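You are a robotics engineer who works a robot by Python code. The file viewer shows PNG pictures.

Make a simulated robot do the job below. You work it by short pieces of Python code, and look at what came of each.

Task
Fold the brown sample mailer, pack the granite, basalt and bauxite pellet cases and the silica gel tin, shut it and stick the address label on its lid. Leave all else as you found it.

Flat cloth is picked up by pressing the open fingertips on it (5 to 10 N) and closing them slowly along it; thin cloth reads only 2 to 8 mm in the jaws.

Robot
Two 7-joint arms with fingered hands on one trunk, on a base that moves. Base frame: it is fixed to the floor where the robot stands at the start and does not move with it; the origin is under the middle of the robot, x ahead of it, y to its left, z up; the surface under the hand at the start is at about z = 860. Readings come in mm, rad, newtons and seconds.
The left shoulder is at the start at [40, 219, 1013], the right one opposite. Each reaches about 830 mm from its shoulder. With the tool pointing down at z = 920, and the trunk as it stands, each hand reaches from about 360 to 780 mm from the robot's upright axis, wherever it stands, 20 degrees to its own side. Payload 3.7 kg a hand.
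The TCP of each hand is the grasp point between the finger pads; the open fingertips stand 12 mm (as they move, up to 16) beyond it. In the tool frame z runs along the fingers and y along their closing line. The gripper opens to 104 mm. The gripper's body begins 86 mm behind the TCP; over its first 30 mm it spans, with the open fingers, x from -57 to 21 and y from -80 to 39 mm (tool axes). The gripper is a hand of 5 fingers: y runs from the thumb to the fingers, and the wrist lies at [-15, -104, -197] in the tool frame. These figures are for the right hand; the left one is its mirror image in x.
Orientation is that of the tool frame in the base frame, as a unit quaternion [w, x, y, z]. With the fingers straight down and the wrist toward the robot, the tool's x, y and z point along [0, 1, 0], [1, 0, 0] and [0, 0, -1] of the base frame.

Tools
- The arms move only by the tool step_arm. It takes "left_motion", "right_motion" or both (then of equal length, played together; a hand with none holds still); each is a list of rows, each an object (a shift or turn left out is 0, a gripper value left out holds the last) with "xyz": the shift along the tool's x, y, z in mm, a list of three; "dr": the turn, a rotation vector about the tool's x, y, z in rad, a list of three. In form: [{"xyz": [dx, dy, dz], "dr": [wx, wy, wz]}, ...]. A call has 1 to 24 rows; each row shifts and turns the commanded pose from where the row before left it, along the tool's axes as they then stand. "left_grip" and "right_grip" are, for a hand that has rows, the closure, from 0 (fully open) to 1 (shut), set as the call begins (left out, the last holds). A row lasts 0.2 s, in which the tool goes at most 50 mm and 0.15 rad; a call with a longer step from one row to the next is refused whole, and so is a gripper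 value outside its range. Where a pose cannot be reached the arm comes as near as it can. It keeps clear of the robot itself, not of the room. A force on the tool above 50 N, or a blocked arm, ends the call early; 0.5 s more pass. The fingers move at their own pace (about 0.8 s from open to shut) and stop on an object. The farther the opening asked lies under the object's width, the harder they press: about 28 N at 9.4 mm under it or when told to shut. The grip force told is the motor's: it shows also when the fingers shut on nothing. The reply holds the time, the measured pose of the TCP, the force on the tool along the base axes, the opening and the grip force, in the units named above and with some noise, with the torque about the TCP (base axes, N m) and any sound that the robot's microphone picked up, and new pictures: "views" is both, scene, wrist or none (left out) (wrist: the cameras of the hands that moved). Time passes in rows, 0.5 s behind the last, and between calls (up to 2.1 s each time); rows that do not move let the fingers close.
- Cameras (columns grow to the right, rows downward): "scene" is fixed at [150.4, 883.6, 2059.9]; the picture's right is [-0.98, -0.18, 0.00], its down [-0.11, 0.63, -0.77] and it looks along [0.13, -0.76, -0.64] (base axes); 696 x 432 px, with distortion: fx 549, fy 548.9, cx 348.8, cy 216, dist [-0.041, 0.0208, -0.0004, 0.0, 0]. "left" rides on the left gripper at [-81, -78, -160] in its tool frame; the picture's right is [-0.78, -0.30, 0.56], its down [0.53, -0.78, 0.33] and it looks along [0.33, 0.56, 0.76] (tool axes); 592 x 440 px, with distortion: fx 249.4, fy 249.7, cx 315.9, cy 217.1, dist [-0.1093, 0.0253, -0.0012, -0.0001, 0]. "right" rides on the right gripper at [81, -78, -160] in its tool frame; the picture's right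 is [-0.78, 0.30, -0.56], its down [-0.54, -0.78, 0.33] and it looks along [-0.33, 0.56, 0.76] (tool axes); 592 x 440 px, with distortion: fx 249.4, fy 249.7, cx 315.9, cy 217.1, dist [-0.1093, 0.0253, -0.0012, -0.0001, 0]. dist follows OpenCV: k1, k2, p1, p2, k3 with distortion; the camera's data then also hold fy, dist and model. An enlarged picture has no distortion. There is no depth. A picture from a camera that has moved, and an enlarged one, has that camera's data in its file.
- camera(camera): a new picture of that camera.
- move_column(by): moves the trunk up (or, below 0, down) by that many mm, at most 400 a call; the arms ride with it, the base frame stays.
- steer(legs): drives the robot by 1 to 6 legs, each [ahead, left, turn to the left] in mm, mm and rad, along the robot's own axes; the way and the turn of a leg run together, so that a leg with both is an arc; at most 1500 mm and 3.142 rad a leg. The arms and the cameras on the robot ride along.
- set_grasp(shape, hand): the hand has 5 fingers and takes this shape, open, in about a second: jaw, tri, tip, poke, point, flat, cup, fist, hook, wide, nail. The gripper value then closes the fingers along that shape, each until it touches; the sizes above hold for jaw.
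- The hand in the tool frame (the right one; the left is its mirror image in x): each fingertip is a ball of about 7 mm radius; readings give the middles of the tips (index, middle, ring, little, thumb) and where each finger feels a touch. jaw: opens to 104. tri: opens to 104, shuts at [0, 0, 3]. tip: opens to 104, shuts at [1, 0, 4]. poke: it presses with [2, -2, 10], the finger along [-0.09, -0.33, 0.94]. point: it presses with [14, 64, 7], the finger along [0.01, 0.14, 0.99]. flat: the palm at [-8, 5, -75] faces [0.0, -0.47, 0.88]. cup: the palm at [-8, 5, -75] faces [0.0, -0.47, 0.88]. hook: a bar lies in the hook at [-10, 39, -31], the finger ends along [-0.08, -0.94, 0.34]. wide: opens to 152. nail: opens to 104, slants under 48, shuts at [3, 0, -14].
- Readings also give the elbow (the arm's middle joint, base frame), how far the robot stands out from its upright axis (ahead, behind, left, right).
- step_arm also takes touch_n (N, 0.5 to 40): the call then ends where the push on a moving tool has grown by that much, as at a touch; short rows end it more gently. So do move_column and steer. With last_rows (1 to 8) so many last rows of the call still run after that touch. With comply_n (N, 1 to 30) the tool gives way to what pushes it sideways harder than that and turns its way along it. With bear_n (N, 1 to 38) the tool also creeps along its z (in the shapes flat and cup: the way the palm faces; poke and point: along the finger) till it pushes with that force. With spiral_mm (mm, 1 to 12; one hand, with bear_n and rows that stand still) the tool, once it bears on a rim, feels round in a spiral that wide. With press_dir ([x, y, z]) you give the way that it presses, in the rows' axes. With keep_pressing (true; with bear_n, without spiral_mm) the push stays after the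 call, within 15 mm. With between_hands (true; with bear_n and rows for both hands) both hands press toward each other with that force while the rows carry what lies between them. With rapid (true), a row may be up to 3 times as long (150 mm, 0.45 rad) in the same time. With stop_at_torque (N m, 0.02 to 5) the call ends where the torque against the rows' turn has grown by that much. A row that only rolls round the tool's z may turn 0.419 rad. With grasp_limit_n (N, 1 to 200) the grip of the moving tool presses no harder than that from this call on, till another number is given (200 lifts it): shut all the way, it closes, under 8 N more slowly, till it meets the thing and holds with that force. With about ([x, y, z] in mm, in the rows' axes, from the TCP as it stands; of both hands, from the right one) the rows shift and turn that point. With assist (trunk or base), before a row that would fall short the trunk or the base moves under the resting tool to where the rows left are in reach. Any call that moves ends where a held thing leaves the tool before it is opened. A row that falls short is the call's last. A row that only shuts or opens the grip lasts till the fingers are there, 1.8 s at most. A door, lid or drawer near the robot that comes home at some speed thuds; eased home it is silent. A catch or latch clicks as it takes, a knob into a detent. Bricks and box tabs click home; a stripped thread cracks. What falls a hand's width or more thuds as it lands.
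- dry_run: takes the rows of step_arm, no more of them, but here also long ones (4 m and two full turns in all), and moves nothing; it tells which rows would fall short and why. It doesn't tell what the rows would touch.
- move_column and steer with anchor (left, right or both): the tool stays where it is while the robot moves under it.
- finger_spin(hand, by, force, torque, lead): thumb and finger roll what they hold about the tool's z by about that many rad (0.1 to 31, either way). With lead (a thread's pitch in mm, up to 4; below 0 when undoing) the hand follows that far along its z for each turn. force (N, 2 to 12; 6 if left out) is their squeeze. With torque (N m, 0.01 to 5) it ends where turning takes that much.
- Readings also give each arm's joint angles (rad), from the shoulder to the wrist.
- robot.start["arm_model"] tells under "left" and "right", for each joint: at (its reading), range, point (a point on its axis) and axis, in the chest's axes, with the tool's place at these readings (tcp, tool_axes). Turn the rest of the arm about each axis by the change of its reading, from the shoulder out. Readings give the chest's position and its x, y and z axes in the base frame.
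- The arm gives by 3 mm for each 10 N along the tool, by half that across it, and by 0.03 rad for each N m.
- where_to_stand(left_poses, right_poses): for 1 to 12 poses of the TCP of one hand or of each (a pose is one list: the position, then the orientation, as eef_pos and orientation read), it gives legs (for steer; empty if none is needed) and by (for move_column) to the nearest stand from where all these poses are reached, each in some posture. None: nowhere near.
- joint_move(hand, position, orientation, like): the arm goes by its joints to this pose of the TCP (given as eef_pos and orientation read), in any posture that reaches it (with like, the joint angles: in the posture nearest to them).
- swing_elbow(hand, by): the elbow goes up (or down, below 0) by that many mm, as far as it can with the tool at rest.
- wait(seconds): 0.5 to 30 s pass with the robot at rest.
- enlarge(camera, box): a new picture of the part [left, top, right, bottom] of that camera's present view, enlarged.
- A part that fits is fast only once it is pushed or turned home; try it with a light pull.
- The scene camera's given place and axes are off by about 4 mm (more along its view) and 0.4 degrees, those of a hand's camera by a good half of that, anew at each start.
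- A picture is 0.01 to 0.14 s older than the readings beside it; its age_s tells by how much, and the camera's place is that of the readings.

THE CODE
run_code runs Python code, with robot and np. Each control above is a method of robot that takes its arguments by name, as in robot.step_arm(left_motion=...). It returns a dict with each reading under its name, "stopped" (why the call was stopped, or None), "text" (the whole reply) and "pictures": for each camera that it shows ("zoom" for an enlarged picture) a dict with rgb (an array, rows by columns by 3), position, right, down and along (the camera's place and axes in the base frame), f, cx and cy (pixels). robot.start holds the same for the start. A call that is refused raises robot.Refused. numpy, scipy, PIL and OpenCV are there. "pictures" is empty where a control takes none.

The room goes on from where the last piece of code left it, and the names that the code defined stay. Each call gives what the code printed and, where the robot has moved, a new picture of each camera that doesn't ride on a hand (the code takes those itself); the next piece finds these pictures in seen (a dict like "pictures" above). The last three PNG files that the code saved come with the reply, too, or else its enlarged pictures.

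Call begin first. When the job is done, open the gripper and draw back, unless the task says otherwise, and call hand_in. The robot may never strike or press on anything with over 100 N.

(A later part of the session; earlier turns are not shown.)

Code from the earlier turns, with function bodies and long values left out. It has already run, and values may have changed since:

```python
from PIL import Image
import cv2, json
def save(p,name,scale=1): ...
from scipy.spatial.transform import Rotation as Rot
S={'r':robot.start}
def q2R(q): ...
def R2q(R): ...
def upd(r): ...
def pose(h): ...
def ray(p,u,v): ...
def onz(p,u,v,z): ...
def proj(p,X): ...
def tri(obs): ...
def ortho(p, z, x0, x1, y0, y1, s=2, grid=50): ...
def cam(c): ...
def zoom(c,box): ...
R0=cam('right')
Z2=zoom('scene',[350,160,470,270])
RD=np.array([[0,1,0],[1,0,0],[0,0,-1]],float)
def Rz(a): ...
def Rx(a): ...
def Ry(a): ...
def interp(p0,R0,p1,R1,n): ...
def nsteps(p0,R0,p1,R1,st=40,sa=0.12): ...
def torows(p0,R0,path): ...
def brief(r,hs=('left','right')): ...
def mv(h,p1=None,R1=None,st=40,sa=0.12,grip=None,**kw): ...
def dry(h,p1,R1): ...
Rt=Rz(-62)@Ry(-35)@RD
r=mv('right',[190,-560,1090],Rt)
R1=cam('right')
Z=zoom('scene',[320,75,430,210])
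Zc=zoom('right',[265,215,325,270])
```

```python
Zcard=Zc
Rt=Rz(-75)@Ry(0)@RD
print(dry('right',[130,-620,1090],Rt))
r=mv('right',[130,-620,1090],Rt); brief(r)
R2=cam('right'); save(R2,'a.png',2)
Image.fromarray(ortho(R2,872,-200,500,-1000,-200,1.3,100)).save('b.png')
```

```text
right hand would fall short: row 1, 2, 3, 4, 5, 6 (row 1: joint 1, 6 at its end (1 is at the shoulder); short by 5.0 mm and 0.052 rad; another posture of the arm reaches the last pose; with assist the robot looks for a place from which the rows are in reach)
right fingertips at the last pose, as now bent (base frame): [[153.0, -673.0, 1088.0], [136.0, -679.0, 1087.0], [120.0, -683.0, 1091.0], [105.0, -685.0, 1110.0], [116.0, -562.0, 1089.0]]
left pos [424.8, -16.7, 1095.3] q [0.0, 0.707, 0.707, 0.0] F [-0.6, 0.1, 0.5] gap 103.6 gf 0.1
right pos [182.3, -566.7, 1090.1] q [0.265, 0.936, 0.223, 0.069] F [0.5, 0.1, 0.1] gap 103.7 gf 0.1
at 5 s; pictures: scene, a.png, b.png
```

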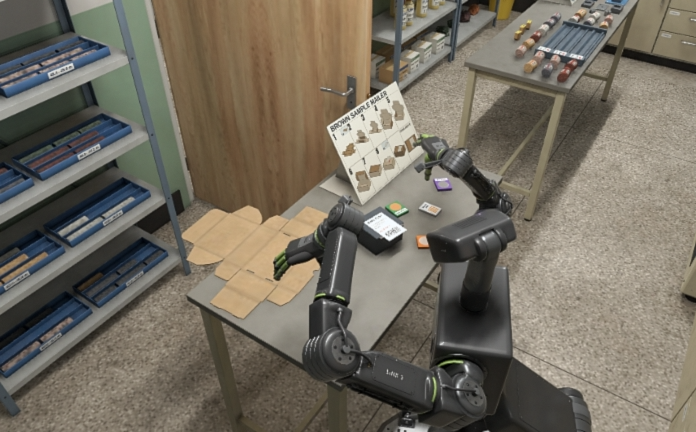

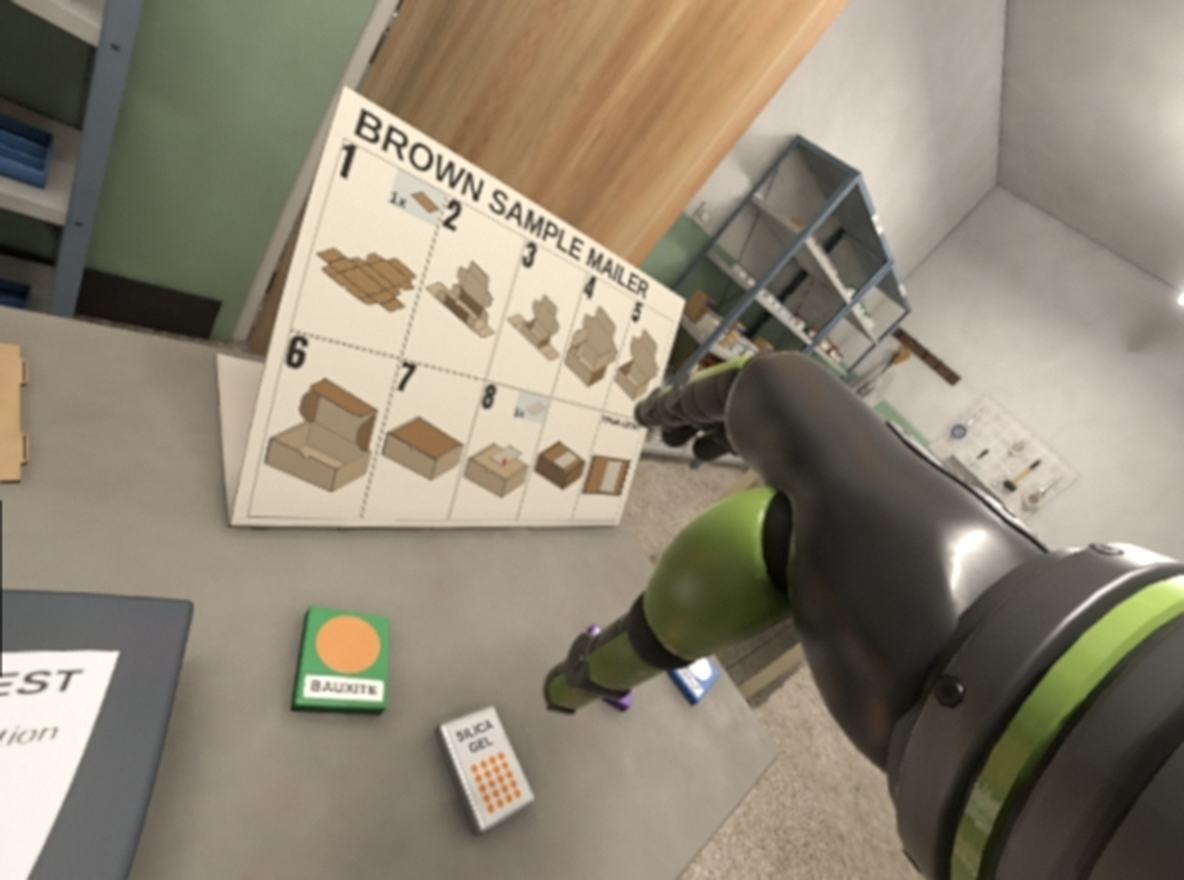

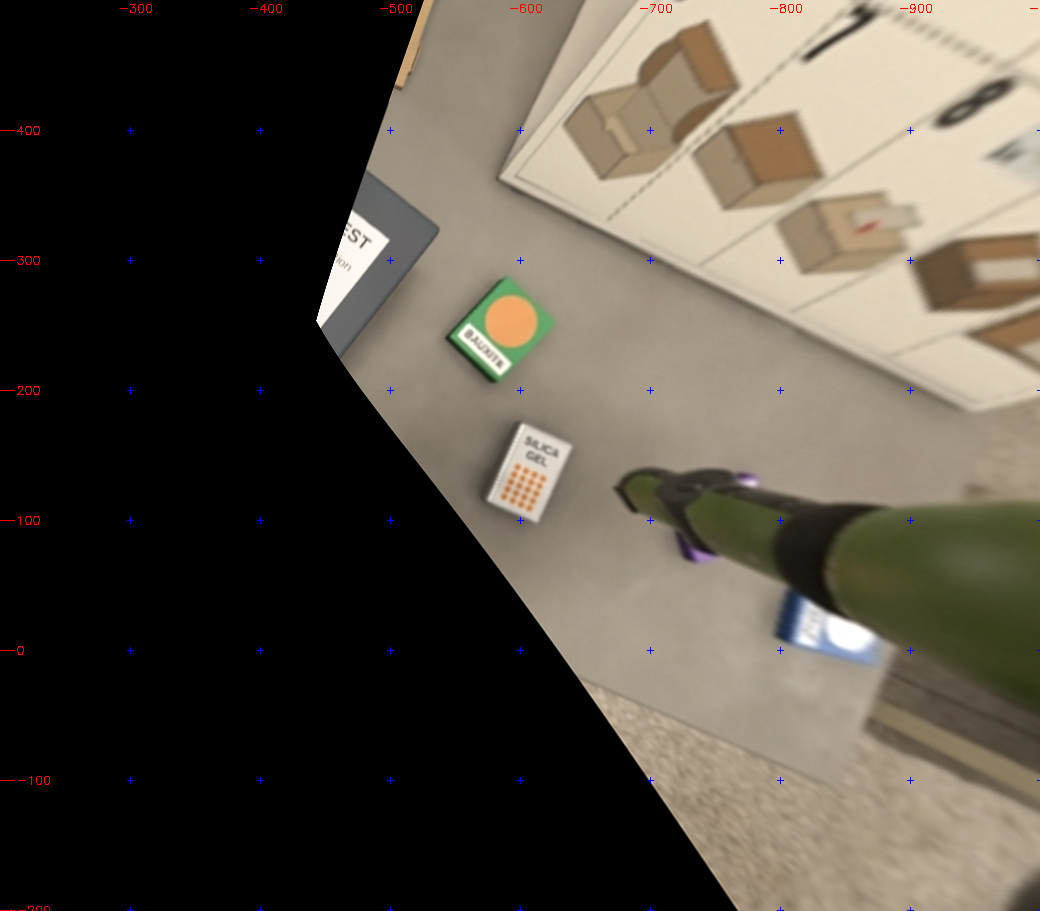

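```python
AM=robot.start['arm_model']
def chest(r=None):
    r=r or S['r']; return np.array(r['chest position'],float), np.array(r['chest axes'],float).T
def _rot(a,t):
    K=np.array([[0,-a[2],a[1]],[a[2],0,-a[0]],[-a[1],a[0],0]]); return np.eye(3)+np.sin(t)*K+(1-np.cos(t))*K@K
_A={h:dict(at=np.array(AM[h]['at']),rg=np.array(AM[h]['range']),pt=np.array(AM[h]['point']),ax=np.array([np.array(a)/np.linalg.norm(a) for a in AM[h]['axis']]),tcp=np.array(AM[h]['tcp']),R=Rot.from_matrix(np.array(AM[h]['tool_axes']).T).as_matrix()) for h in AM}
def fk(h,q,ch=None):
    a=_A[h]; cp,cR=ch or chest()
    R=cR.copy(); t=cp.copy(); P=[];W=[]
    for i in range(7):
        P.append(R@a['pt'][i]+t); W.append(R@a['ax'][i])
        Ri=_rot(a['ax'][i],q[i]-a['at'][i]); t=t+R@(a['pt'][i]-Ri@a['pt'][i]); R=R@Ri
    return R@a['tcp']+t, R@a['R'], np.array(P), np.array(W)
def ik(h,p,Rt,q0,ch=None,it=80,center=0.0):
    a=_A[h]; q=np.array(q0,float); lo=a['rg'][:,0]+0.02; hi=a['rg'][:,1]-0.02
    for k in range(it):
        t,R,P,W=fk(h,q,ch)
        e=np.r_[(p-t)/300,Rot.from_matrix(Rt@R.T).as_rotvec()]
        if np.linalg.norm(e)<2e-4 and (center==0 or k>30): break
        J=np.vstack([np.cross(W,t-P).T/300,W.T])
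        fr=np.ones(7)
        for _ in range(3):
            Jf=J*fr; Ji=Jf.T@np.linalg.inv(Jf@Jf.T+1e-3*np.eye(6)); dq=Ji@e
            if center and k<it-15:
                s=(q-(lo+hi)/2)/((hi-lo)/2); dq=dq-center*fr*((np.eye(7)-Ji@Jf)@(s**5))
            bad=((q<=lo)&(dq<0))|((q>=hi)&(dq>0))
            if not bad.any(): break
            fr[bad]=0
        n=np.abs(dq).max()
        if n>0.3: dq*=0.3/n
        q=np.clip(q+dq,lo,hi)
    t,R,P,W=fk(h,q,ch)
    return q,np.linalg.norm(p-t),np.linalg.norm(Rot.from_matrix(Rt@R.T).as_rotvec())
def qnow(h): return np.array(S['r'][h+'_joint angles'])
for h in ('left','right'):
    t,R,P,W=fk(h,qnow(h)); print(t,pose(h)[0],qnow(h)); print(P)
r=mv('right',[300,-480,1100],Rz(-40)@RD); brief(r); print(qnow('right'))
R3=cam('right'); save(R3,'a.png',2)
save(zoom('scene',[300,230,640,432]),'b.png',1.6)
```

```text
[ 423.739  -15.214 1096.006] [ 424.8  -16.7 1095.3] [ 2.161  0.236 -1.326  1.606 -1.618  1.803 -1.784]
[[  38.5    150.699 1013.517]
 [  38.5    219.2   1013.554]
 [ 115.368  241.448 1065.076]
 [ 295.745  274.517 1191.859]
 [ 314.221  189.393 1231.805]
 [ 319.138    0.019 1293.181]
 [ 352.265   -0.011 1249.301]]
[ 182.046 -564.112 1091.353] [ 182.3 -566.7 1090.1] [-1.108  1.173  2.264  2.379  0.948 -2.023  0.815]
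[[  38.5   -150.602 1013.515]
 [  38.463 -219.102 1013.512]
 [   5.571 -306.862  997.017]
 [ -64.36  -517.55   976.297]
 [ -18.117 -491.345 1055.988]
 [  79.729 -399.588 1203.228]
 [ 103.235 -445.219 1183.527]]
left pos [424.7, -16.6, 1095.5] q [0.0, 0.707, 0.707, 0.0] F [0.6, -0.1, -0.3] gap 103.6 gf 0.0
right pos [188.7, -562.1, 1091.1] q [0.256, 0.936, 0.233, 0.068] F [-0.7, 0.4, 0.1] gap 103.7 gf 0.0
[-1.175  1.194  2.323  2.353  0.983 -2.025  0.827]
at 5 s; pictures: scene, a.png, b.png
```

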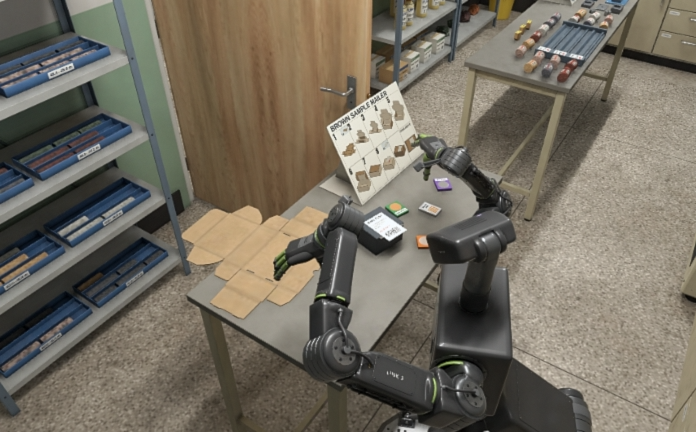

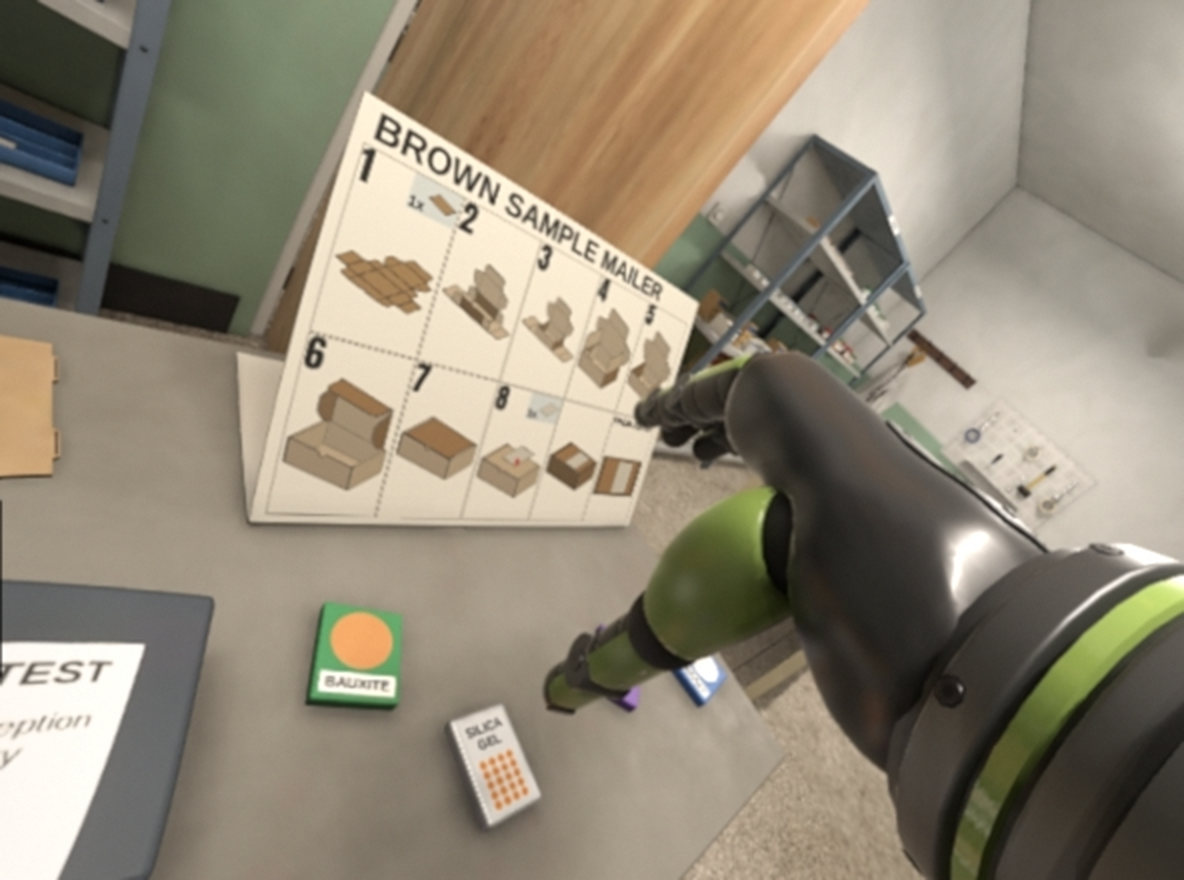

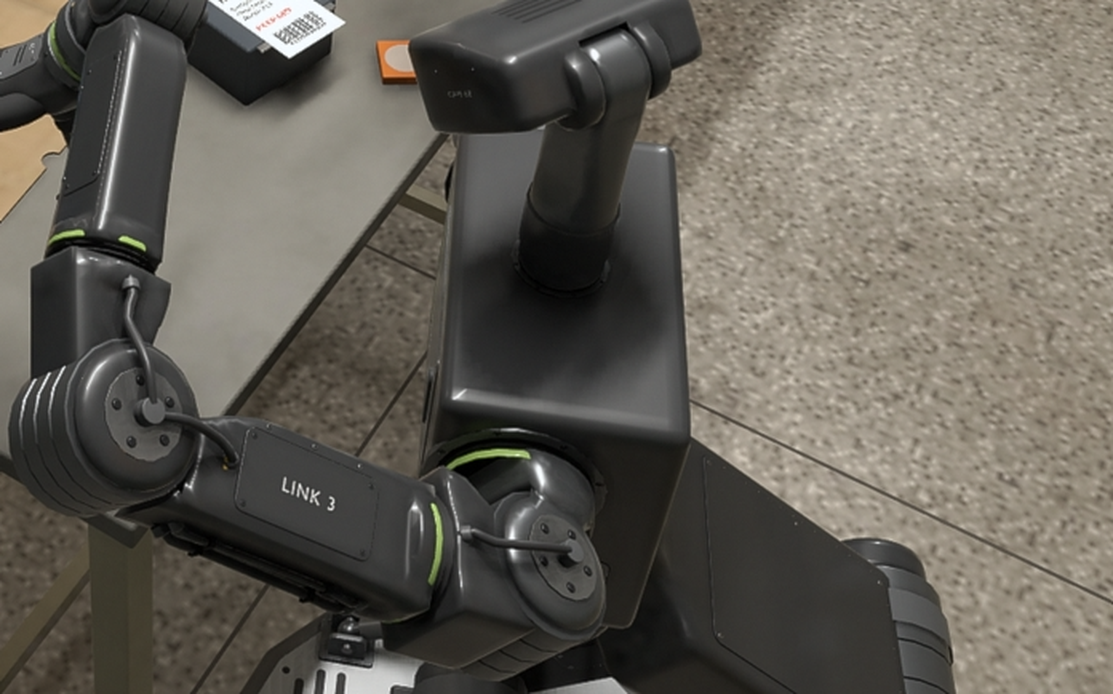

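```python
def jm(h,p,R,like=None):
    kw={} if like is None else {'like':[float(v) for v in like]}
    return upd(robot.joint_move(hand=h,position=[float(v) for v in p],orientation=R2q(R),**kw))
rng=np.random.default_rng(0)
def margin(h,q):
    a=_A[h]; return np.minimum(q-a['rg'][:,0],a['rg'][:,1]-q)
def iks(h,p,R,n=25,ch=None):
    a=_A[h]; out=[]
    for i in range(n):
        q0=rng.uniform(a['rg'][:,0],a['rg'][:,1])*0.8
        q,ep,er=ik(h,np.array(p,float),R,q0,ch,center=0.3)
        if ep<1 and er<0.01 and not any(np.abs(q-o).max()<0.3 for o in out): out.append(q)
    out.sort(key=lambda q:-margin(h,q).min())
    return out
def showiks(h,p,R,ch=None):
    o=iks(h,p,R,ch=ch)
    for q in o[:5]:
        P=fk(h,q,ch)[2]; print(q,'m %.2f'%margin(h,q).min(),'elb',P[3].round(),'wr',P[5].round())
    return o
o=showiks('right',[300,-480,1100],Rz(-40)@RD)
o=showiks('right',[350,-442,1090],RD)
o=showiks('left',[425,-17,1095],RD)
```

```text
[ 0.612  2.221 -0.054  1.887  1.818 -1.522  0.849] m 0.35 elb [ -54. -472. 1179.] wr [ 210. -424. 1297.]
[ 2.144 -0.226  1.067  1.886 -1.736 -1.647 -1.12 ] m 0.18 elb [ 297. -165. 1190.] wr [ 210. -424. 1297.]
[ 2.156 -0.232  1.081  1.887  1.396  1.633  2.023] m 0.17 elb [ 295. -163. 1193.] wr [ 210. -424. 1297.]
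[ 0.454  1.962  0.176  1.767  1.943 -1.47   0.25 ] m 0.54 elb [   2. -511. 1132.] wr [ 246. -457. 1287.]
[ 0.289  1.811  0.477  1.767  1.813 -1.634  0.302] m 0.37 elb [  32. -525. 1098.] wr [ 246. -457. 1287.]
[ 0.034  1.741  0.804  1.767  1.746 -1.725  0.321] m 0.28 elb [  51. -530. 1080.] wr [ 246. -457. 1287.]
[ 2.406 -0.229  1.469  1.766 -1.782 -1.675 -1.558] m 0.17 elb [ 248. -167. 1246.] wr [ 246. -457. 1287.]
[ 2.454 -0.233  1.522  1.767  1.323  1.626  1.595] m 0.17 elb [ 237. -165. 1255.] wr [ 246. -457. 1287.]
[ 2.39   0.252 -1.616  1.597 -1.403  1.565 -1.801] m 0.44 elb [ 253.  279. 1239.] wr [ 321.   -2. 1292.]
[ 2.303  0.251 -1.505  1.597  1.657 -1.655  1.353] m 0.35 elb [ 271.  279. 1221.] wr [ 321.   -2. 1292.]
at 5 s; pictures: none, as the robot has not moved
```

```python
r=jm('right',[300,-480,1100],Rz(-40)@RD,like=[0.612,2.221,-0.054,1.887,1.818,-1.522,0.849]); brief(r); print(qnow('right')); print(r['text'])
R3=cam('right'); save(R3,'a.png',2)
```

```text
left pos [425.9, -18.0, 1095.5] q [0.0, 0.707, 0.707, 0.0] F [0.6, 1.0, 0.2] gap 103.6 gf 0.0
right pos [300.1, -481.1, 1100.9] q [-0.003, 0.906, 0.422, 0.003] F [-0.1, 0.3, 0.1] gap 103.7 gf 0.1
[ 0.62   2.203 -0.042  1.892  1.81  -1.541  0.859]
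time_s: 9.4
left_eef_pos: [425.9, -18.0, 1095.5]
left_orientation: [0.0, 0.707, 0.707, 0.0]
left_wrist_force: [0.6, 1.0, 0.2]
left_wrist_torque: [-0.03, 0.0, -0.04]
left_finger_gap: 103.6
left_grasp_force: 0.0
left_shape: jaw
left_fingertips: [[-5.6, 58.0, 2.9], [11.1, 58.7, 3.6], [27.7, 60.3, 0.6], [42.6, 57.1, -18.7], [-0.5, -59.9, 2.5]]
left_joint angles: [2.159, 0.234, -1.325, 1.604, -1.62, 1.806, -1.784]
left_elbow: [297.9, 274.5, 1189.3]
right_eef_pos: [300.1, -481.1, 1100.9]
right_orientation: [-0.003, 0.906, 0.422, 0.003]
right_wrist_force: [-0.1, 0.3, 0.1]
right_wrist_torque: [0.0, 0.02, -0.06]
right_finger_gap: 103.7
right_grasp_force: 0.1
right_shape: jaw
right_fingertips: [[6.2, 58.3, 2.8], [-11.0, 58.5, 4.1], [-27.5, 59.6, 0.4], [-42.0, 56.7, -19.1], [-0.4, -59.0, 2.1]]
right_joint angles: [0.62, 2.203, -0.042, 1.892, 1.81, -1.541, 0.859]
right_elbow: [-54.3, -478.3, 1175.0]
trunk travel left (down, up): [-251.0, 220.0]
robot x, y, heading: [1.9, -1.0, -0.001]
stands out: [501.0, 419.0, 336.0, 560.0]
chest position: [-0.1, -2.6, 1013.0]
chest axes: [[1.0, 0.0, 0.0], [0.0, 1.0, 0.0019], [0.0, -0.0019, 1.0]]
at 9 s; pictures: scene, a.png
```

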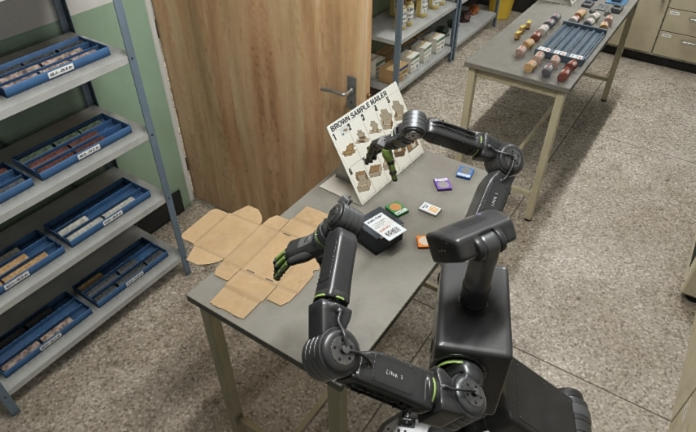

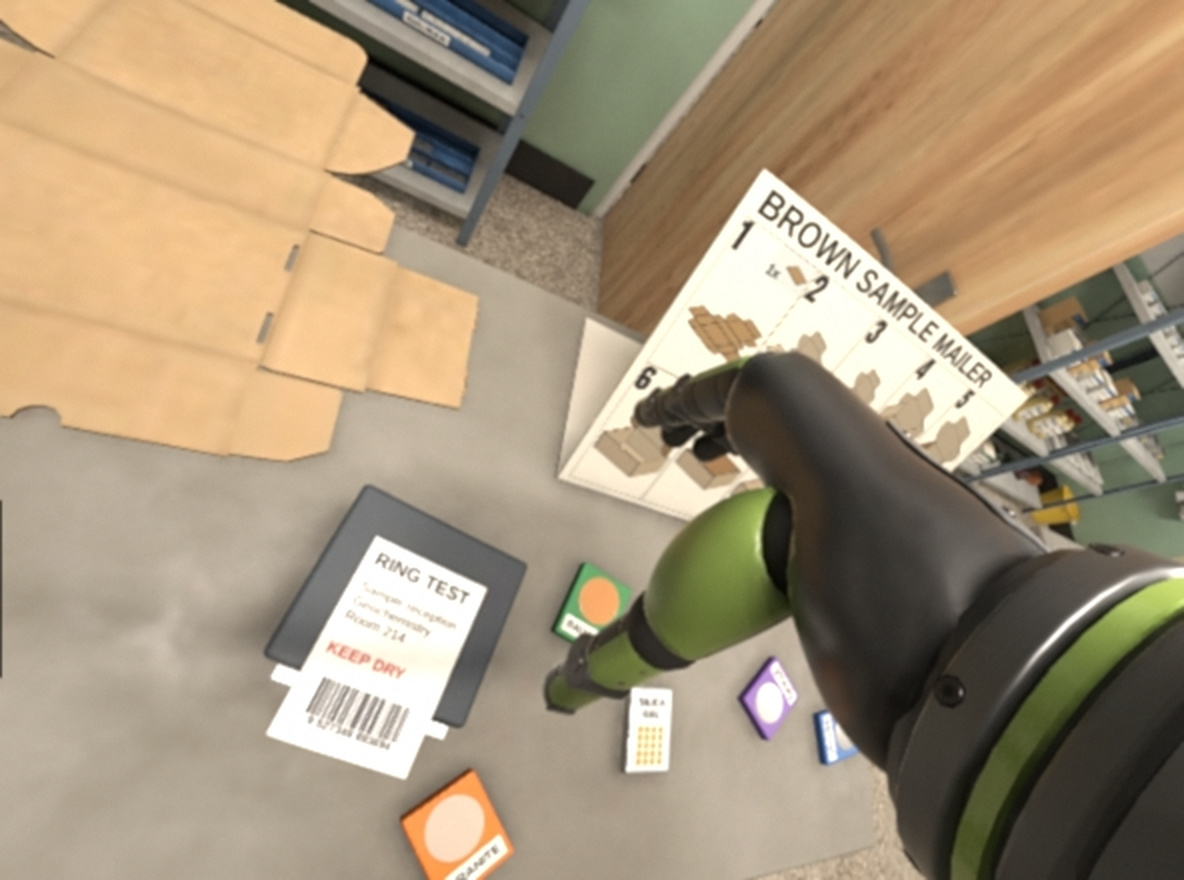

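```python
r=upd(robot.move_column(by=120)); brief(r); print(r['chest position'])
Rt=Rz(30)@Ry(25)@RD
o=showiks('left',[300,200,1130],Rt)
print(qnow('left'))
```

```text
left pos [427.1, -16.7, 1213.8] q [-0.001, 0.707, 0.707, 0.0] F [0.5, -0.2, 0.4] gap 103.6 gf 0.0
right pos [300.0, -480.0, 1219.7] q [-0.001, 0.906, 0.423, 0.002] F [-0.1, 0.2, 0.4] gap 103.7 gf 0.2
[0.3, -2.0, 1132.0]
[-0.315  2.276  0.944  2.142  2.19  -1.572  1.545] m 0.29 elb [ 119.  450. 1336.] wr [ 283.  207. 1353.]
[-0.274  2.297  0.892  2.142 -0.934  1.543 -1.618] m 0.27 elb [ 112.  446. 1343.] wr [ 283.  207. 1353.]
[ 2.423  0.965 -1.707  2.142 -1.065  1.813 -1.444] m 0.19 elb [ 172.  469. 1279.] wr [ 283.  207. 1353.]
[ 2.383  0.968 -1.659  2.142  2.068 -1.835  1.71 ] m 0.17 elb [ 176.  469. 1274.] wr [ 283.  207. 1353.]
[ 2.162  0.236 -1.326  1.602 -1.616  1.805 -1.785]
at 11 s; pictures: scene
```

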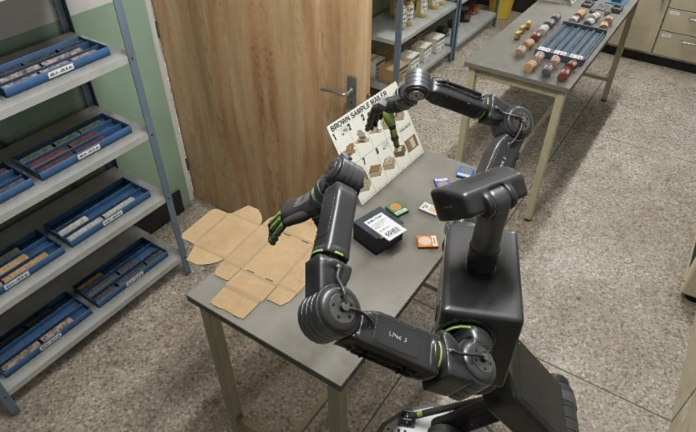

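```python
r=jm('left',[300,200,1130],Rt,like=[2.423,0.965,-1.707,2.142,-1.065,1.813,-1.444]); brief(r); print(qnow('left'),r['stands out'])
L1=cam('left'); save(L1,'a.png',2)
Z3=zoom('scene',[175,190,345,330]); save(Z3,'b.png',1.7)
```

```text
left pos [299.9, 199.3, 1130.4] q [-0.109, 0.49, 0.845, -0.186] F [0.3, 0.0, -0.2] gap 103.5 gf 0.1
right pos [301.1, -480.0, 1220.3] q [-0.001, 0.906, 0.423, 0.001] F [-0.7, 0.5, 0.2] gap 103.7 gf 0.1
[ 2.351  0.972 -1.625  2.149 -1.082  1.847 -1.422] [373.0, 362.0, 533.0, 560.0]
at 13 s; pictures: scene, a.png, b.png
```

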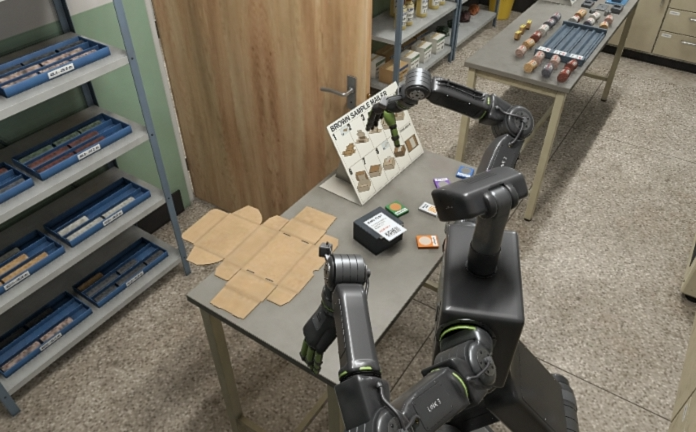

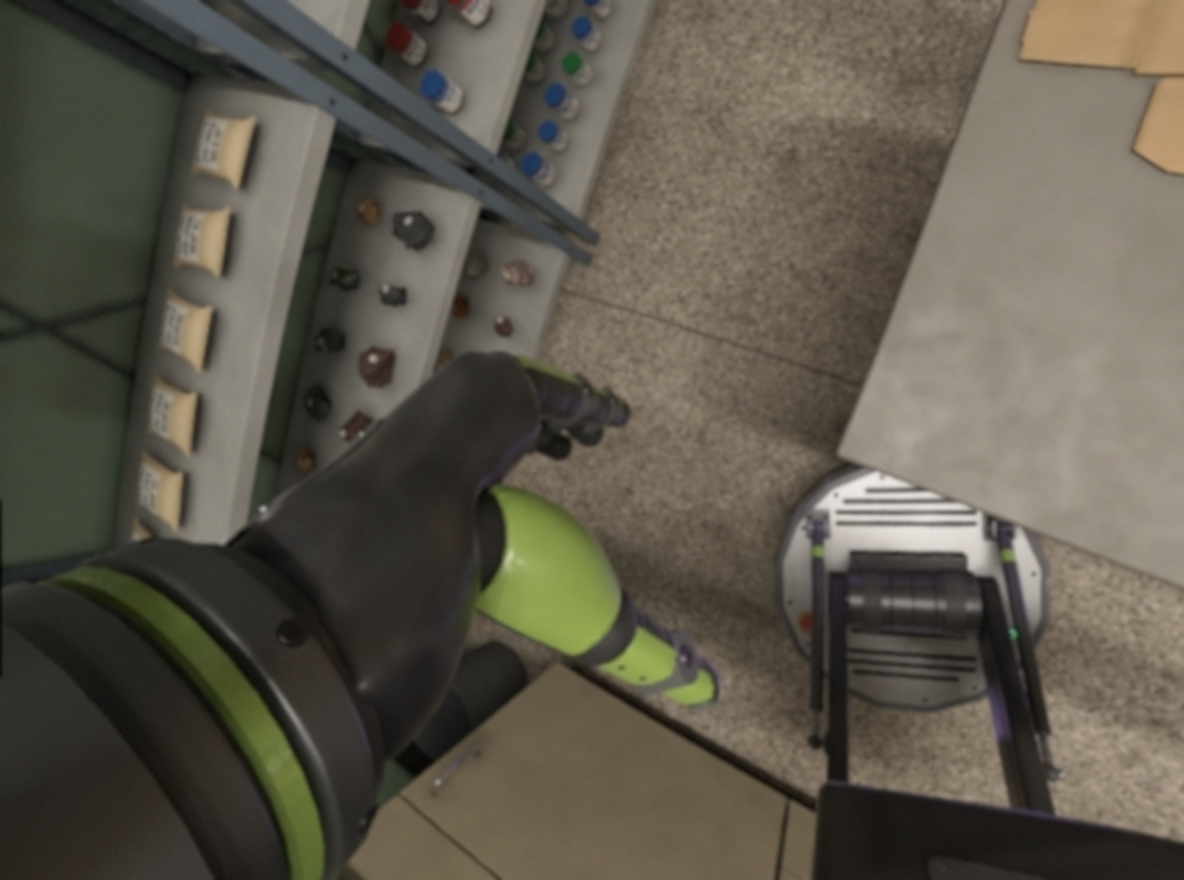

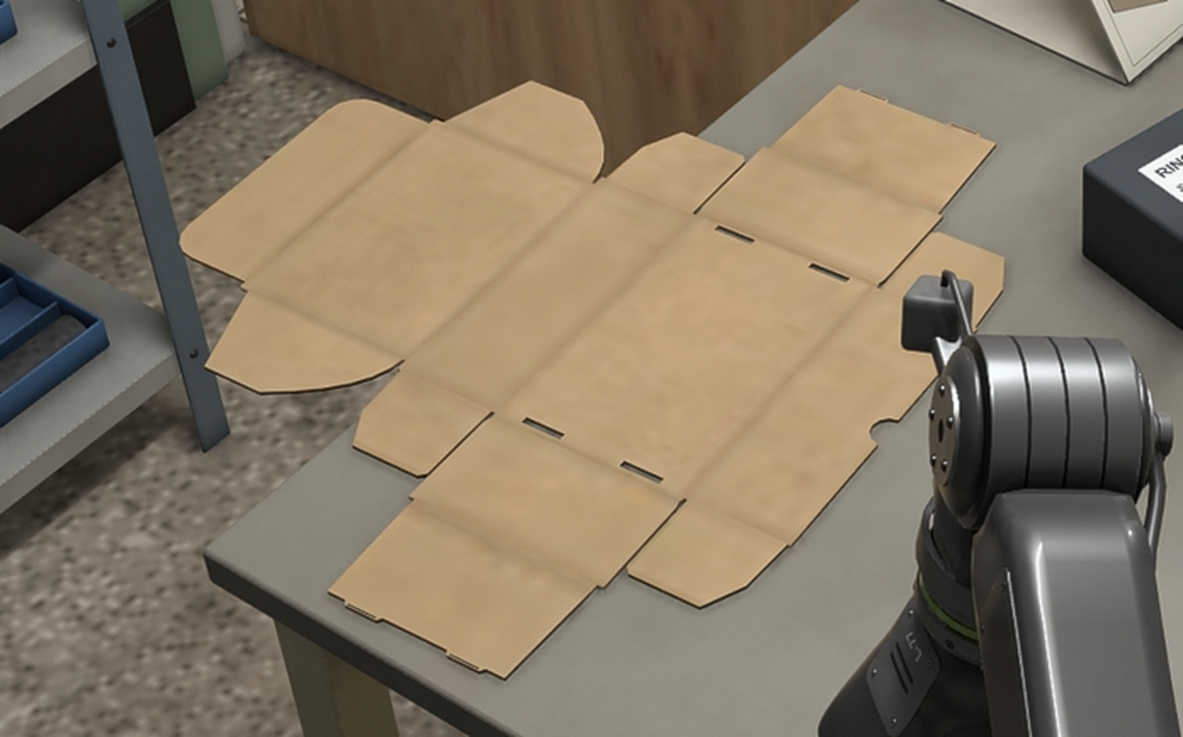

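```python
for uv in [(780,575),(1048,595),(910,708),(850,463)]:
    print('base',onz(L1,uv[0]/2,uv[1]/2,250).round(),onz(L1,uv[0]/2,uv[1]/2,180).round())
for n,uv in dict(cab1=(565,660),cab2=(815,805),shelf1=(590,262),shelf2=(660,0)).items(): print(n,onz(L1,uv[0]/2,uv[1]/2,0).round())
print('tablecorner',onz(L1,838/2,457/2,860),onz(L1,1184/2,585/2,860),onz(L1,1003/2,0,860))
pts=dict(baseFL=(685,500),baseBL=(493,412),baseBR=(697,212),baseFR=(880,287),sideL_top_f=(604,587),sideL_top_b=(409,497),innerL_f=(505,678),innerL_b=(328,592),sideR_top_f=(942,217),sideR_top_b=(763,147),innerR_f=(997,142),innerR_b=(840,85),
 frontL=(790,546),earFL1=(748,586),earFL2=(701,606),earFL3=(628,572),backtopL=(400,368),backtopR=(603,178),lidL=(243,288),lidR=(438,120),dustL1=(205,367),dustL2=(261,392),dustR1=(531,81),dustR2=(583,100),tuckL=(181,243),tuckR=(345,100),slotL1a=(523,421),slotL1b=(564,433),slotL2a=(620,465),slotL2b=(663,478),slotR1a=(715,229),slotR1b=(754,240),slotR2a=(809,267),slotR2b=(849,278),tabL1=(345,603),tabL1b=(377,619),tabL2=(447,656),tabL2b=(480,671),earBL1=(353,446),earBL2=(419,476),earBL3=(364,408),tableFarL=(203,555),tableFar=(858,0))
P3={k:onz(Z3,u/1.7,v/1.7,862) for k,(u,v) in pts.items()}
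c=(P3['baseFL']+P3['baseBL']+P3['baseBR']+P3['baseFR'])/4
e=(P3['baseFL']+P3['baseBL']-P3['baseBR']-P3['baseFR']); e/=np.linalg.norm(e)
print(c,np.degrees(np.arctan2(e[1],e[0]))-90)
d=np.array([e[1],-e[0],0])
for k,v in P3.items(): print(k,v.round(1),round((v-c)@d,1),round((v-c)@e,1))
```

```text
base [ 18. 245. 250.] [ -3. 253. 180.]
base [  -3. -243.  250.] [ -26. -268.  180.]
base [-246.   -7.  250.] [-284.  -16.  180.]
base [250. 100. 250.] [244.  98. 180.]
cab1 [-372.  932.    0.]
cab2 [-693.  190.    0.]
shelf1 [835. 773.   0.]
shelf2 [1579.  511.    0.]
tablecorner [305.789 125.721 860.   ] [ 204.466 -115.374  860.   ] [662.13  -23.854 860.   ]
[ 584.299 -296.413  862.   ] -19.85117106151742
baseFL [ 554.3 -176.9  862. ] -68.8 102.2
baseBL [ 683.5 -224.4  862. ] 68.8 101.4
baseBR [ 614.2 -415.9  862. ] 68.7 -102.2
baseFR [ 485.3 -368.4  862. ] -68.7 -101.4
sideL_top_f [ 580.2 -106.7  862. ] -68.2 177.0
sideL_top_b [ 708.4 -151.7  862. ] 67.6 178.2
innerL_f [613.2 -36.5 862. ] -61.1 254.3
innerL_b [727.5 -76.8 862. ] 60.2 255.2
sideR_top_f [ 461.3 -438.3  862. ] -67.5 -175.3
sideR_top_b [ 589.4 -484.9  862. ] 68.8 -175.6
innerR_f [ 441.4 -516.4  862. ] -59.7 -255.5
innerR_b [ 555.3 -556.   862. ] 60.8 -254.0
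frontL [ 487.4 -153.7  862. ] -139.6 101.4
earFL1 [ 502.9 -121.3  862. ] -136.1 137.1
earFL2 [ 524.3 -102.9  862. ] -122.1 161.6
earFL3 [ 570.4 -119.5  862. ] -73.1 161.7
backtopL [ 749.6 -249.7  862. ] 139.6 100.0
backtopR [ 682.2 -437.1  862. ] 139.8 -99.1
lidL [ 868.3 -299.2  862. ] 268.0 93.8
lidR [ 805.6 -474.2  862. ] 268.6 -92.1
dustL1 [ 863.6 -230.2  862. ] 240.3 157.1
dustL2 [ 822.9 -216.3  862. ] 197.2 156.4
dustR1 [ 758.5 -524.   862. ] 241.2 -154.9
dustR2 [ 718.5 -510.8  862. ] 199.0 -156.1
tuckL [ 922.3 -331.3  862. ] 329.7 81.9
tuckR [ 873.  -483.3  862. ] 335.0 -77.7
slotL1a [ 663.9 -220.5  862. ] 49.1 98.5
slotL1b [ 637.5 -215.4  862. ] 22.6 94.3
slotL2a [ 598.3 -196.6  862. ] -20.8 98.7
slotL2b [ 571.2 -191.1  862. ] -48.1 94.6
slotR1a [ 598.7 -402.3  862. ] 49.5 -94.7
slotR1b [ 572.1 -396.6  862. ] 22.5 -98.4
slotR2a [ 532.4 -378.4  862. ] -21.0 -94.8
slotR2b [ 505.8 -373.   862. ] -47.8 -98.7
tabL1 [715.5 -71.  862. ] 46.9 256.6
tabL1b [694.4 -63.3 862. ] 24.4 256.7
tabL2 [648.5 -45.4 862. ] -24.9 257.9
tabL2b [627.8 -38.7 862. ] -46.6 257.2
earBL1 [ 753.9 -184.1  862. ] 121.4 163.3
earBL2 [ 708.4 -168.2  862. ] 73.2 162.7
earBL3 [ 758.6 -214.3  862. ] 136.1 136.4
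tableFarL [805.5 -90.2 862. ] 138.0 269.1
tableFar [ 564.8 -649.1  862. ] 101.5 -338.3
at 13 s; pictures: none, as the robot has not moved
```

```python
def T2(X): 
    a=np.radians(-23.2); return np.array([X[0]*np.cos(a)+X[1]*np.sin(a),-X[0]*np.sin(a)+X[1]*np.cos(a),X[2]]).round(1)
for n,obs in dict(dFarL=[(R3,368/2,485/2),(R0,478/2,521/2),(Z2,195/1.5,385/1.5)][:2],dFarR=[(R3,526/2,565/2),(R1,199/2,611/2),(Z2,345/1.5,275/1.5)],dNearL=[(R3,265/2,653/2),(R0,300/2,600/2),(Z2,322/1.5,468/1.5)],dNearR=[(R3,462/2,724/2),(R0,392/2,800/2),(Z2,482/1.5,372/1.5)],
  labFarL=[(R3,377/2,536/2),(R0,455/2,568/2),(Z2,248/1.5,371/1.5)],labFarR=[(R3,487/2,587/2),(R0,507/2,682/2),(Z2,353/1.5,309/1.5),(R1,126/2,658/2)],labNearL=[(R3,266/2,734/2),(R0,245/2,664/2),(Z2,398/1.5,477/1.5)],labNearR=[(R3,406/2,778/2),(R0,308/2,808/2),(Z2,502/1.5,413/1.5)]).items():
    X,e_=tri(obs); print(n,X.round(1),np.round(e_,1),T2(X))
for n in [(305.8,125.7,860),(204.5,-115.4,860),(662,-23.9,860),(805.5,-90,860),(564.8,-649,860),c]: print(T2(n))
for sh in ['poke','point','flat','cup','fist','hook','nail','tip','tri','wide','jaw']:
    r=upd(robot.set_grasp(shape=sh,hand='right')); print(sh,r['right_fingertips'],r['right_finger_gap'],r['right_eef_pos'])
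    S['sh_'+sh]=zoom('scene',[350,70,450,160])['rgb']
ims=[cv2.resize(S['sh_'+k],None,fx=0.6,fy=0.6,interpolation=cv2.INTER_AREA) for k in ['poke','point','flat','cup','fist','hook','nail','tip','jaw']]
Image.fromarray(np.vstack([np.hstack(ims[i:i+3]) for i in (0,3,6)])).save('a.png')
```

```text
dFarL [ 360.9 -412.8  969.2] [0.4 0.4] [ 494.3 -237.3  969.2]
dFarR [ 296.7 -506.8  936.9] [2.  1.  2.5] [ 472.4 -348.9  936.9]
dNearL [ 286.8 -353.8  930.8] [1.5 1.4 1.2] [ 403.  -212.2  930.8]
dNearR [ 214.9 -446.6  927.8] [2.  2.1 3. ] [ 373.4 -325.8  927.8]
labFarL [ 337.  -418.8  935.4] [1.2 2.5 2.4] [ 474.7 -252.2  935.4]
labFarR [ 290.1 -477.1  937.8] [1.5 2.7 4.2 0.8] [ 454.6 -324.2  937.8]
labNearL [ 248.3 -348.8  935. ] [1.2 2.4 2.5] [ 365.6 -222.8  935. ]
labNearR [ 201.  -409.   933.2] [1.5 2.8 3.1] [ 345.8 -296.7  933.2]
[231.6 236.  860. ]
[233.4 -25.5 860. ]
[617.9 238.8 860. ]
[775.8 234.6 860. ]
[ 774.8 -374.   860. ]
[653.8 -42.3 862. ]
poke [[1.3, 5.2, 4.2], [-9.5, -3.5, -46.2], [-25.5, -7.7, -49.0], [-37.5, -7.8, -54.7], [10.5, 1.2, -38.2]] 0.1 [300.9, -479.8, 1220.2]
point [[14.0, 66.9, -1.6], [-9.8, -8.4, -55.7], [-25.5, -10.3, -57.2], [-36.8, -9.4, -60.7], [19.1, 33.2, -27.1]] 0.1 [300.9, -479.8, 1220.2]
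flat [[11.4, 93.4, -21.2], [-11.2, 99.6, -13.4], [-31.9, 88.1, -15.7], [-57.0, 66.0, -26.0], [41.9, 55.5, -47.3]] 96.0 [301.1, -480.0, 1220.1]
cup [[18.7, 99.3, -27.4], [-10.1, 110.5, -24.5], [-37.1, 102.0, -28.2], [-62.6, 74.5, -37.2], [51.2, 43.9, -35.5]] 59.3 [301.0, -479.9, 1220.1]
fist [[5.6, -4.0, -57.0], [-10.3, -8.7, -52.3], [-25.3, -10.2, -58.7], [-36.6, -10.3, -60.4], [21.0, 21.4, -20.3]] 0.0 [300.9, -479.8, 1220.2]
hook [[9.0, 35.1, -15.0], [-10.8, 40.3, -7.2], [-28.4, 33.5, -14.2], [-47.0, 27.1, -27.8], [47.7, 49.5, -41.3]] 39.9 [301.0, -479.9, 1220.1]
nail [[0.5, 57.9, 2.7], [-8.5, -2.0, -42.7], [-25.5, -5.8, -52.8], [-37.8, -7.8, -57.3], [7.2, -53.0, 4.0]] 99.8 [300.9, -479.9, 1220.2]
tip [[0.1, 56.6, 2.6], [-9.5, -4.6, -47.0], [-25.3, -6.7, -55.4], [-36.4, -7.8, -61.2], [-0.1, -60.2, 1.1]] 96.1 [301.0, -479.9, 1220.1]
tri [[8.2, 54.5, 4.0], [-8.3, 52.2, 4.6], [-25.3, -6.7, -55.4], [-36.4, -7.8, -61.2], [-0.1, -60.2, 1.1]] 94.3 [301.0, -479.9, 1220.1]
wide [[6.3, 82.0, -13.3], [-11.1, 80.8, -11.6], [-28.7, 77.8, -13.5], [-43.8, 68.2, -27.4], [-0.4, -82.1, -13.6]] 149.1 [301.0, -480.0, 1220.1]
jaw [[5.9, 58.0, 2.7], [-11.1, 59.9, 4.0], [-28.2, 60.7, 0.4], [-43.1, 59.8, -20.7], [2.8, -61.2, 1.2]] 103.0 [301.0, -479.9, 1220.1]
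at 27 s; pictures: scene, a.png
```

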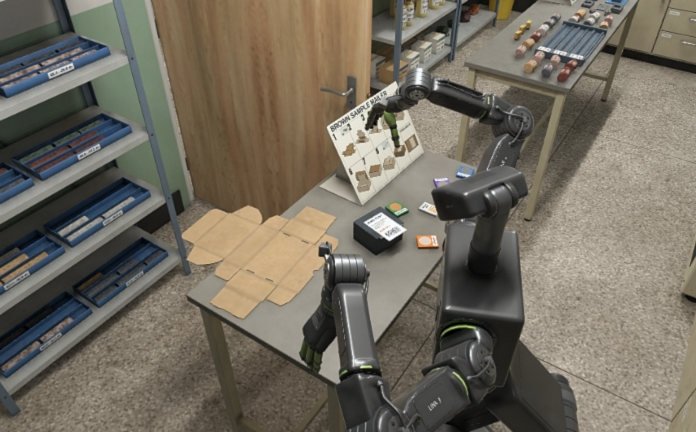

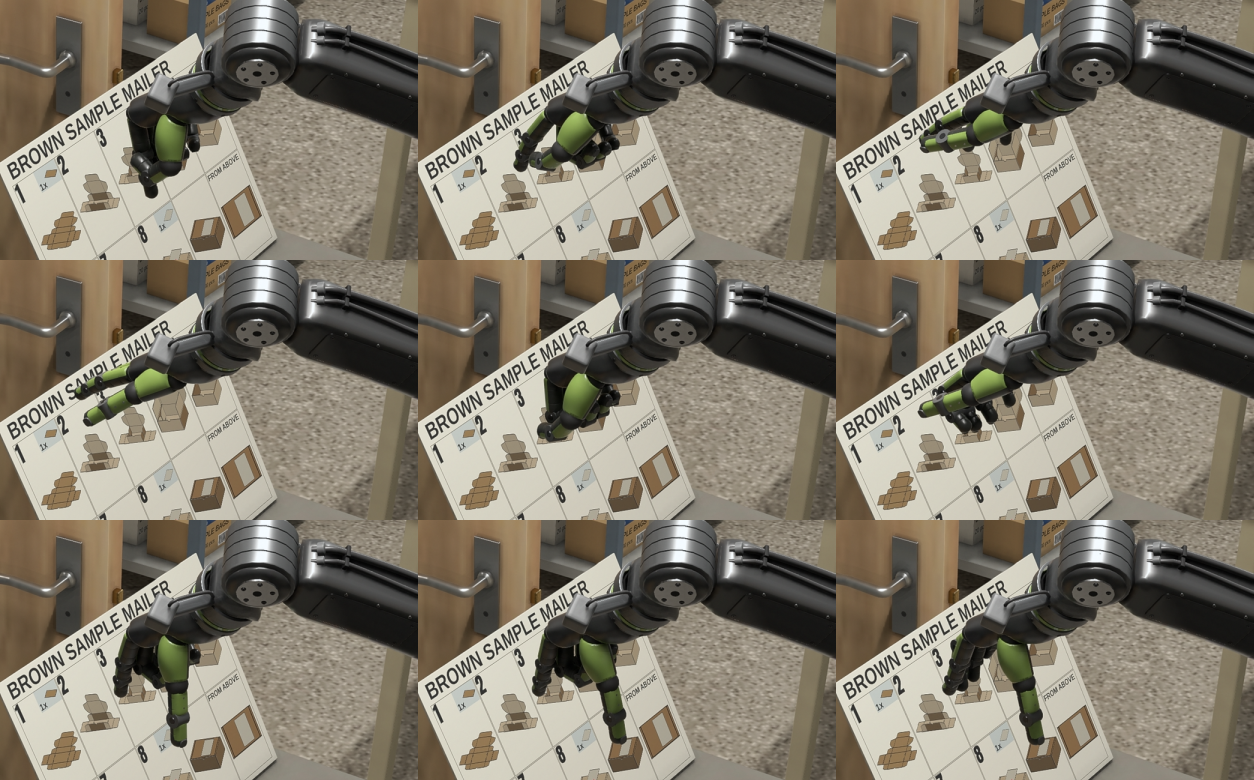

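```python
TA=-23.2; RT=Rz(TA)
def B(p): return RT@np.array(p,float)      # table frame -> base
def T(p): return RT.T@np.array(p,float)
r=upd(robot.steer(legs=[[0,0,float(np.radians(TA))]])); brief(r); print(r['robot x, y, heading'],r['stands out'])
r=upd(robot.set_grasp(shape='nail',hand='right'))
ims=[]
for g in [0.5,0.7,0.85,1.0]:
    r=upd(robot.step_arm(right_motion=[{}]*4,right_grip=g)); print(g,r['right_finger_gap'],r['right_fingertips'])
    ims.append(zoom('right',[230,190,390,350])['rgb'])
Image.fromarray(np.vstack([np.hstack(ims[:2]),np.hstack(ims[2:])])).save('a.png')
```

```text
left pos [354.9, 64.6, 1129.5] q [-0.143, 0.649, 0.73, -0.161] F [0.6, -0.4, 0.3] gap 103.5 gf 0.0
right pos [86.9, -558.5, 1218.4] q [-0.002, 0.973, 0.231, 0.002] F [0.1, -0.8, -0.3] gap 96.9 gf 0.2
[-1.6, -3.0, -0.408] [374.0, 362.0, 532.0, 560.0]
0.5 51.3 [[0.6, 33.2, -11.3], [-8.8, -4.1, -46.4], [-25.3, -6.7, -54.9], [-37.1, -8.2, -62.1], [0.0, -34.8, -12.3]]
0.7 30.5 [[2.3, 23.4, -13.8], [-8.8, -4.1, -46.4], [-25.3, -6.7, -54.9], [-36.4, -8.1, -62.2], [1.9, -23.5, -15.3]]
0.85 14.5 [[2.7, 14.8, -12.7], [-8.8, -4.1, -46.4], [-25.3, -6.7, -54.9], [-36.4, -8.1, -62.2], [2.6, -15.8, -15.7]]
1.0 0.0 [[5.1, 2.7, -14.7], [-9.3, -3.5, -52.1], [-25.9, -6.3, -59.1], [-35.8, -7.8, -66.0], [2.5, -6.6, -14.7]]
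at 39 s; pictures: scene, a.png
```

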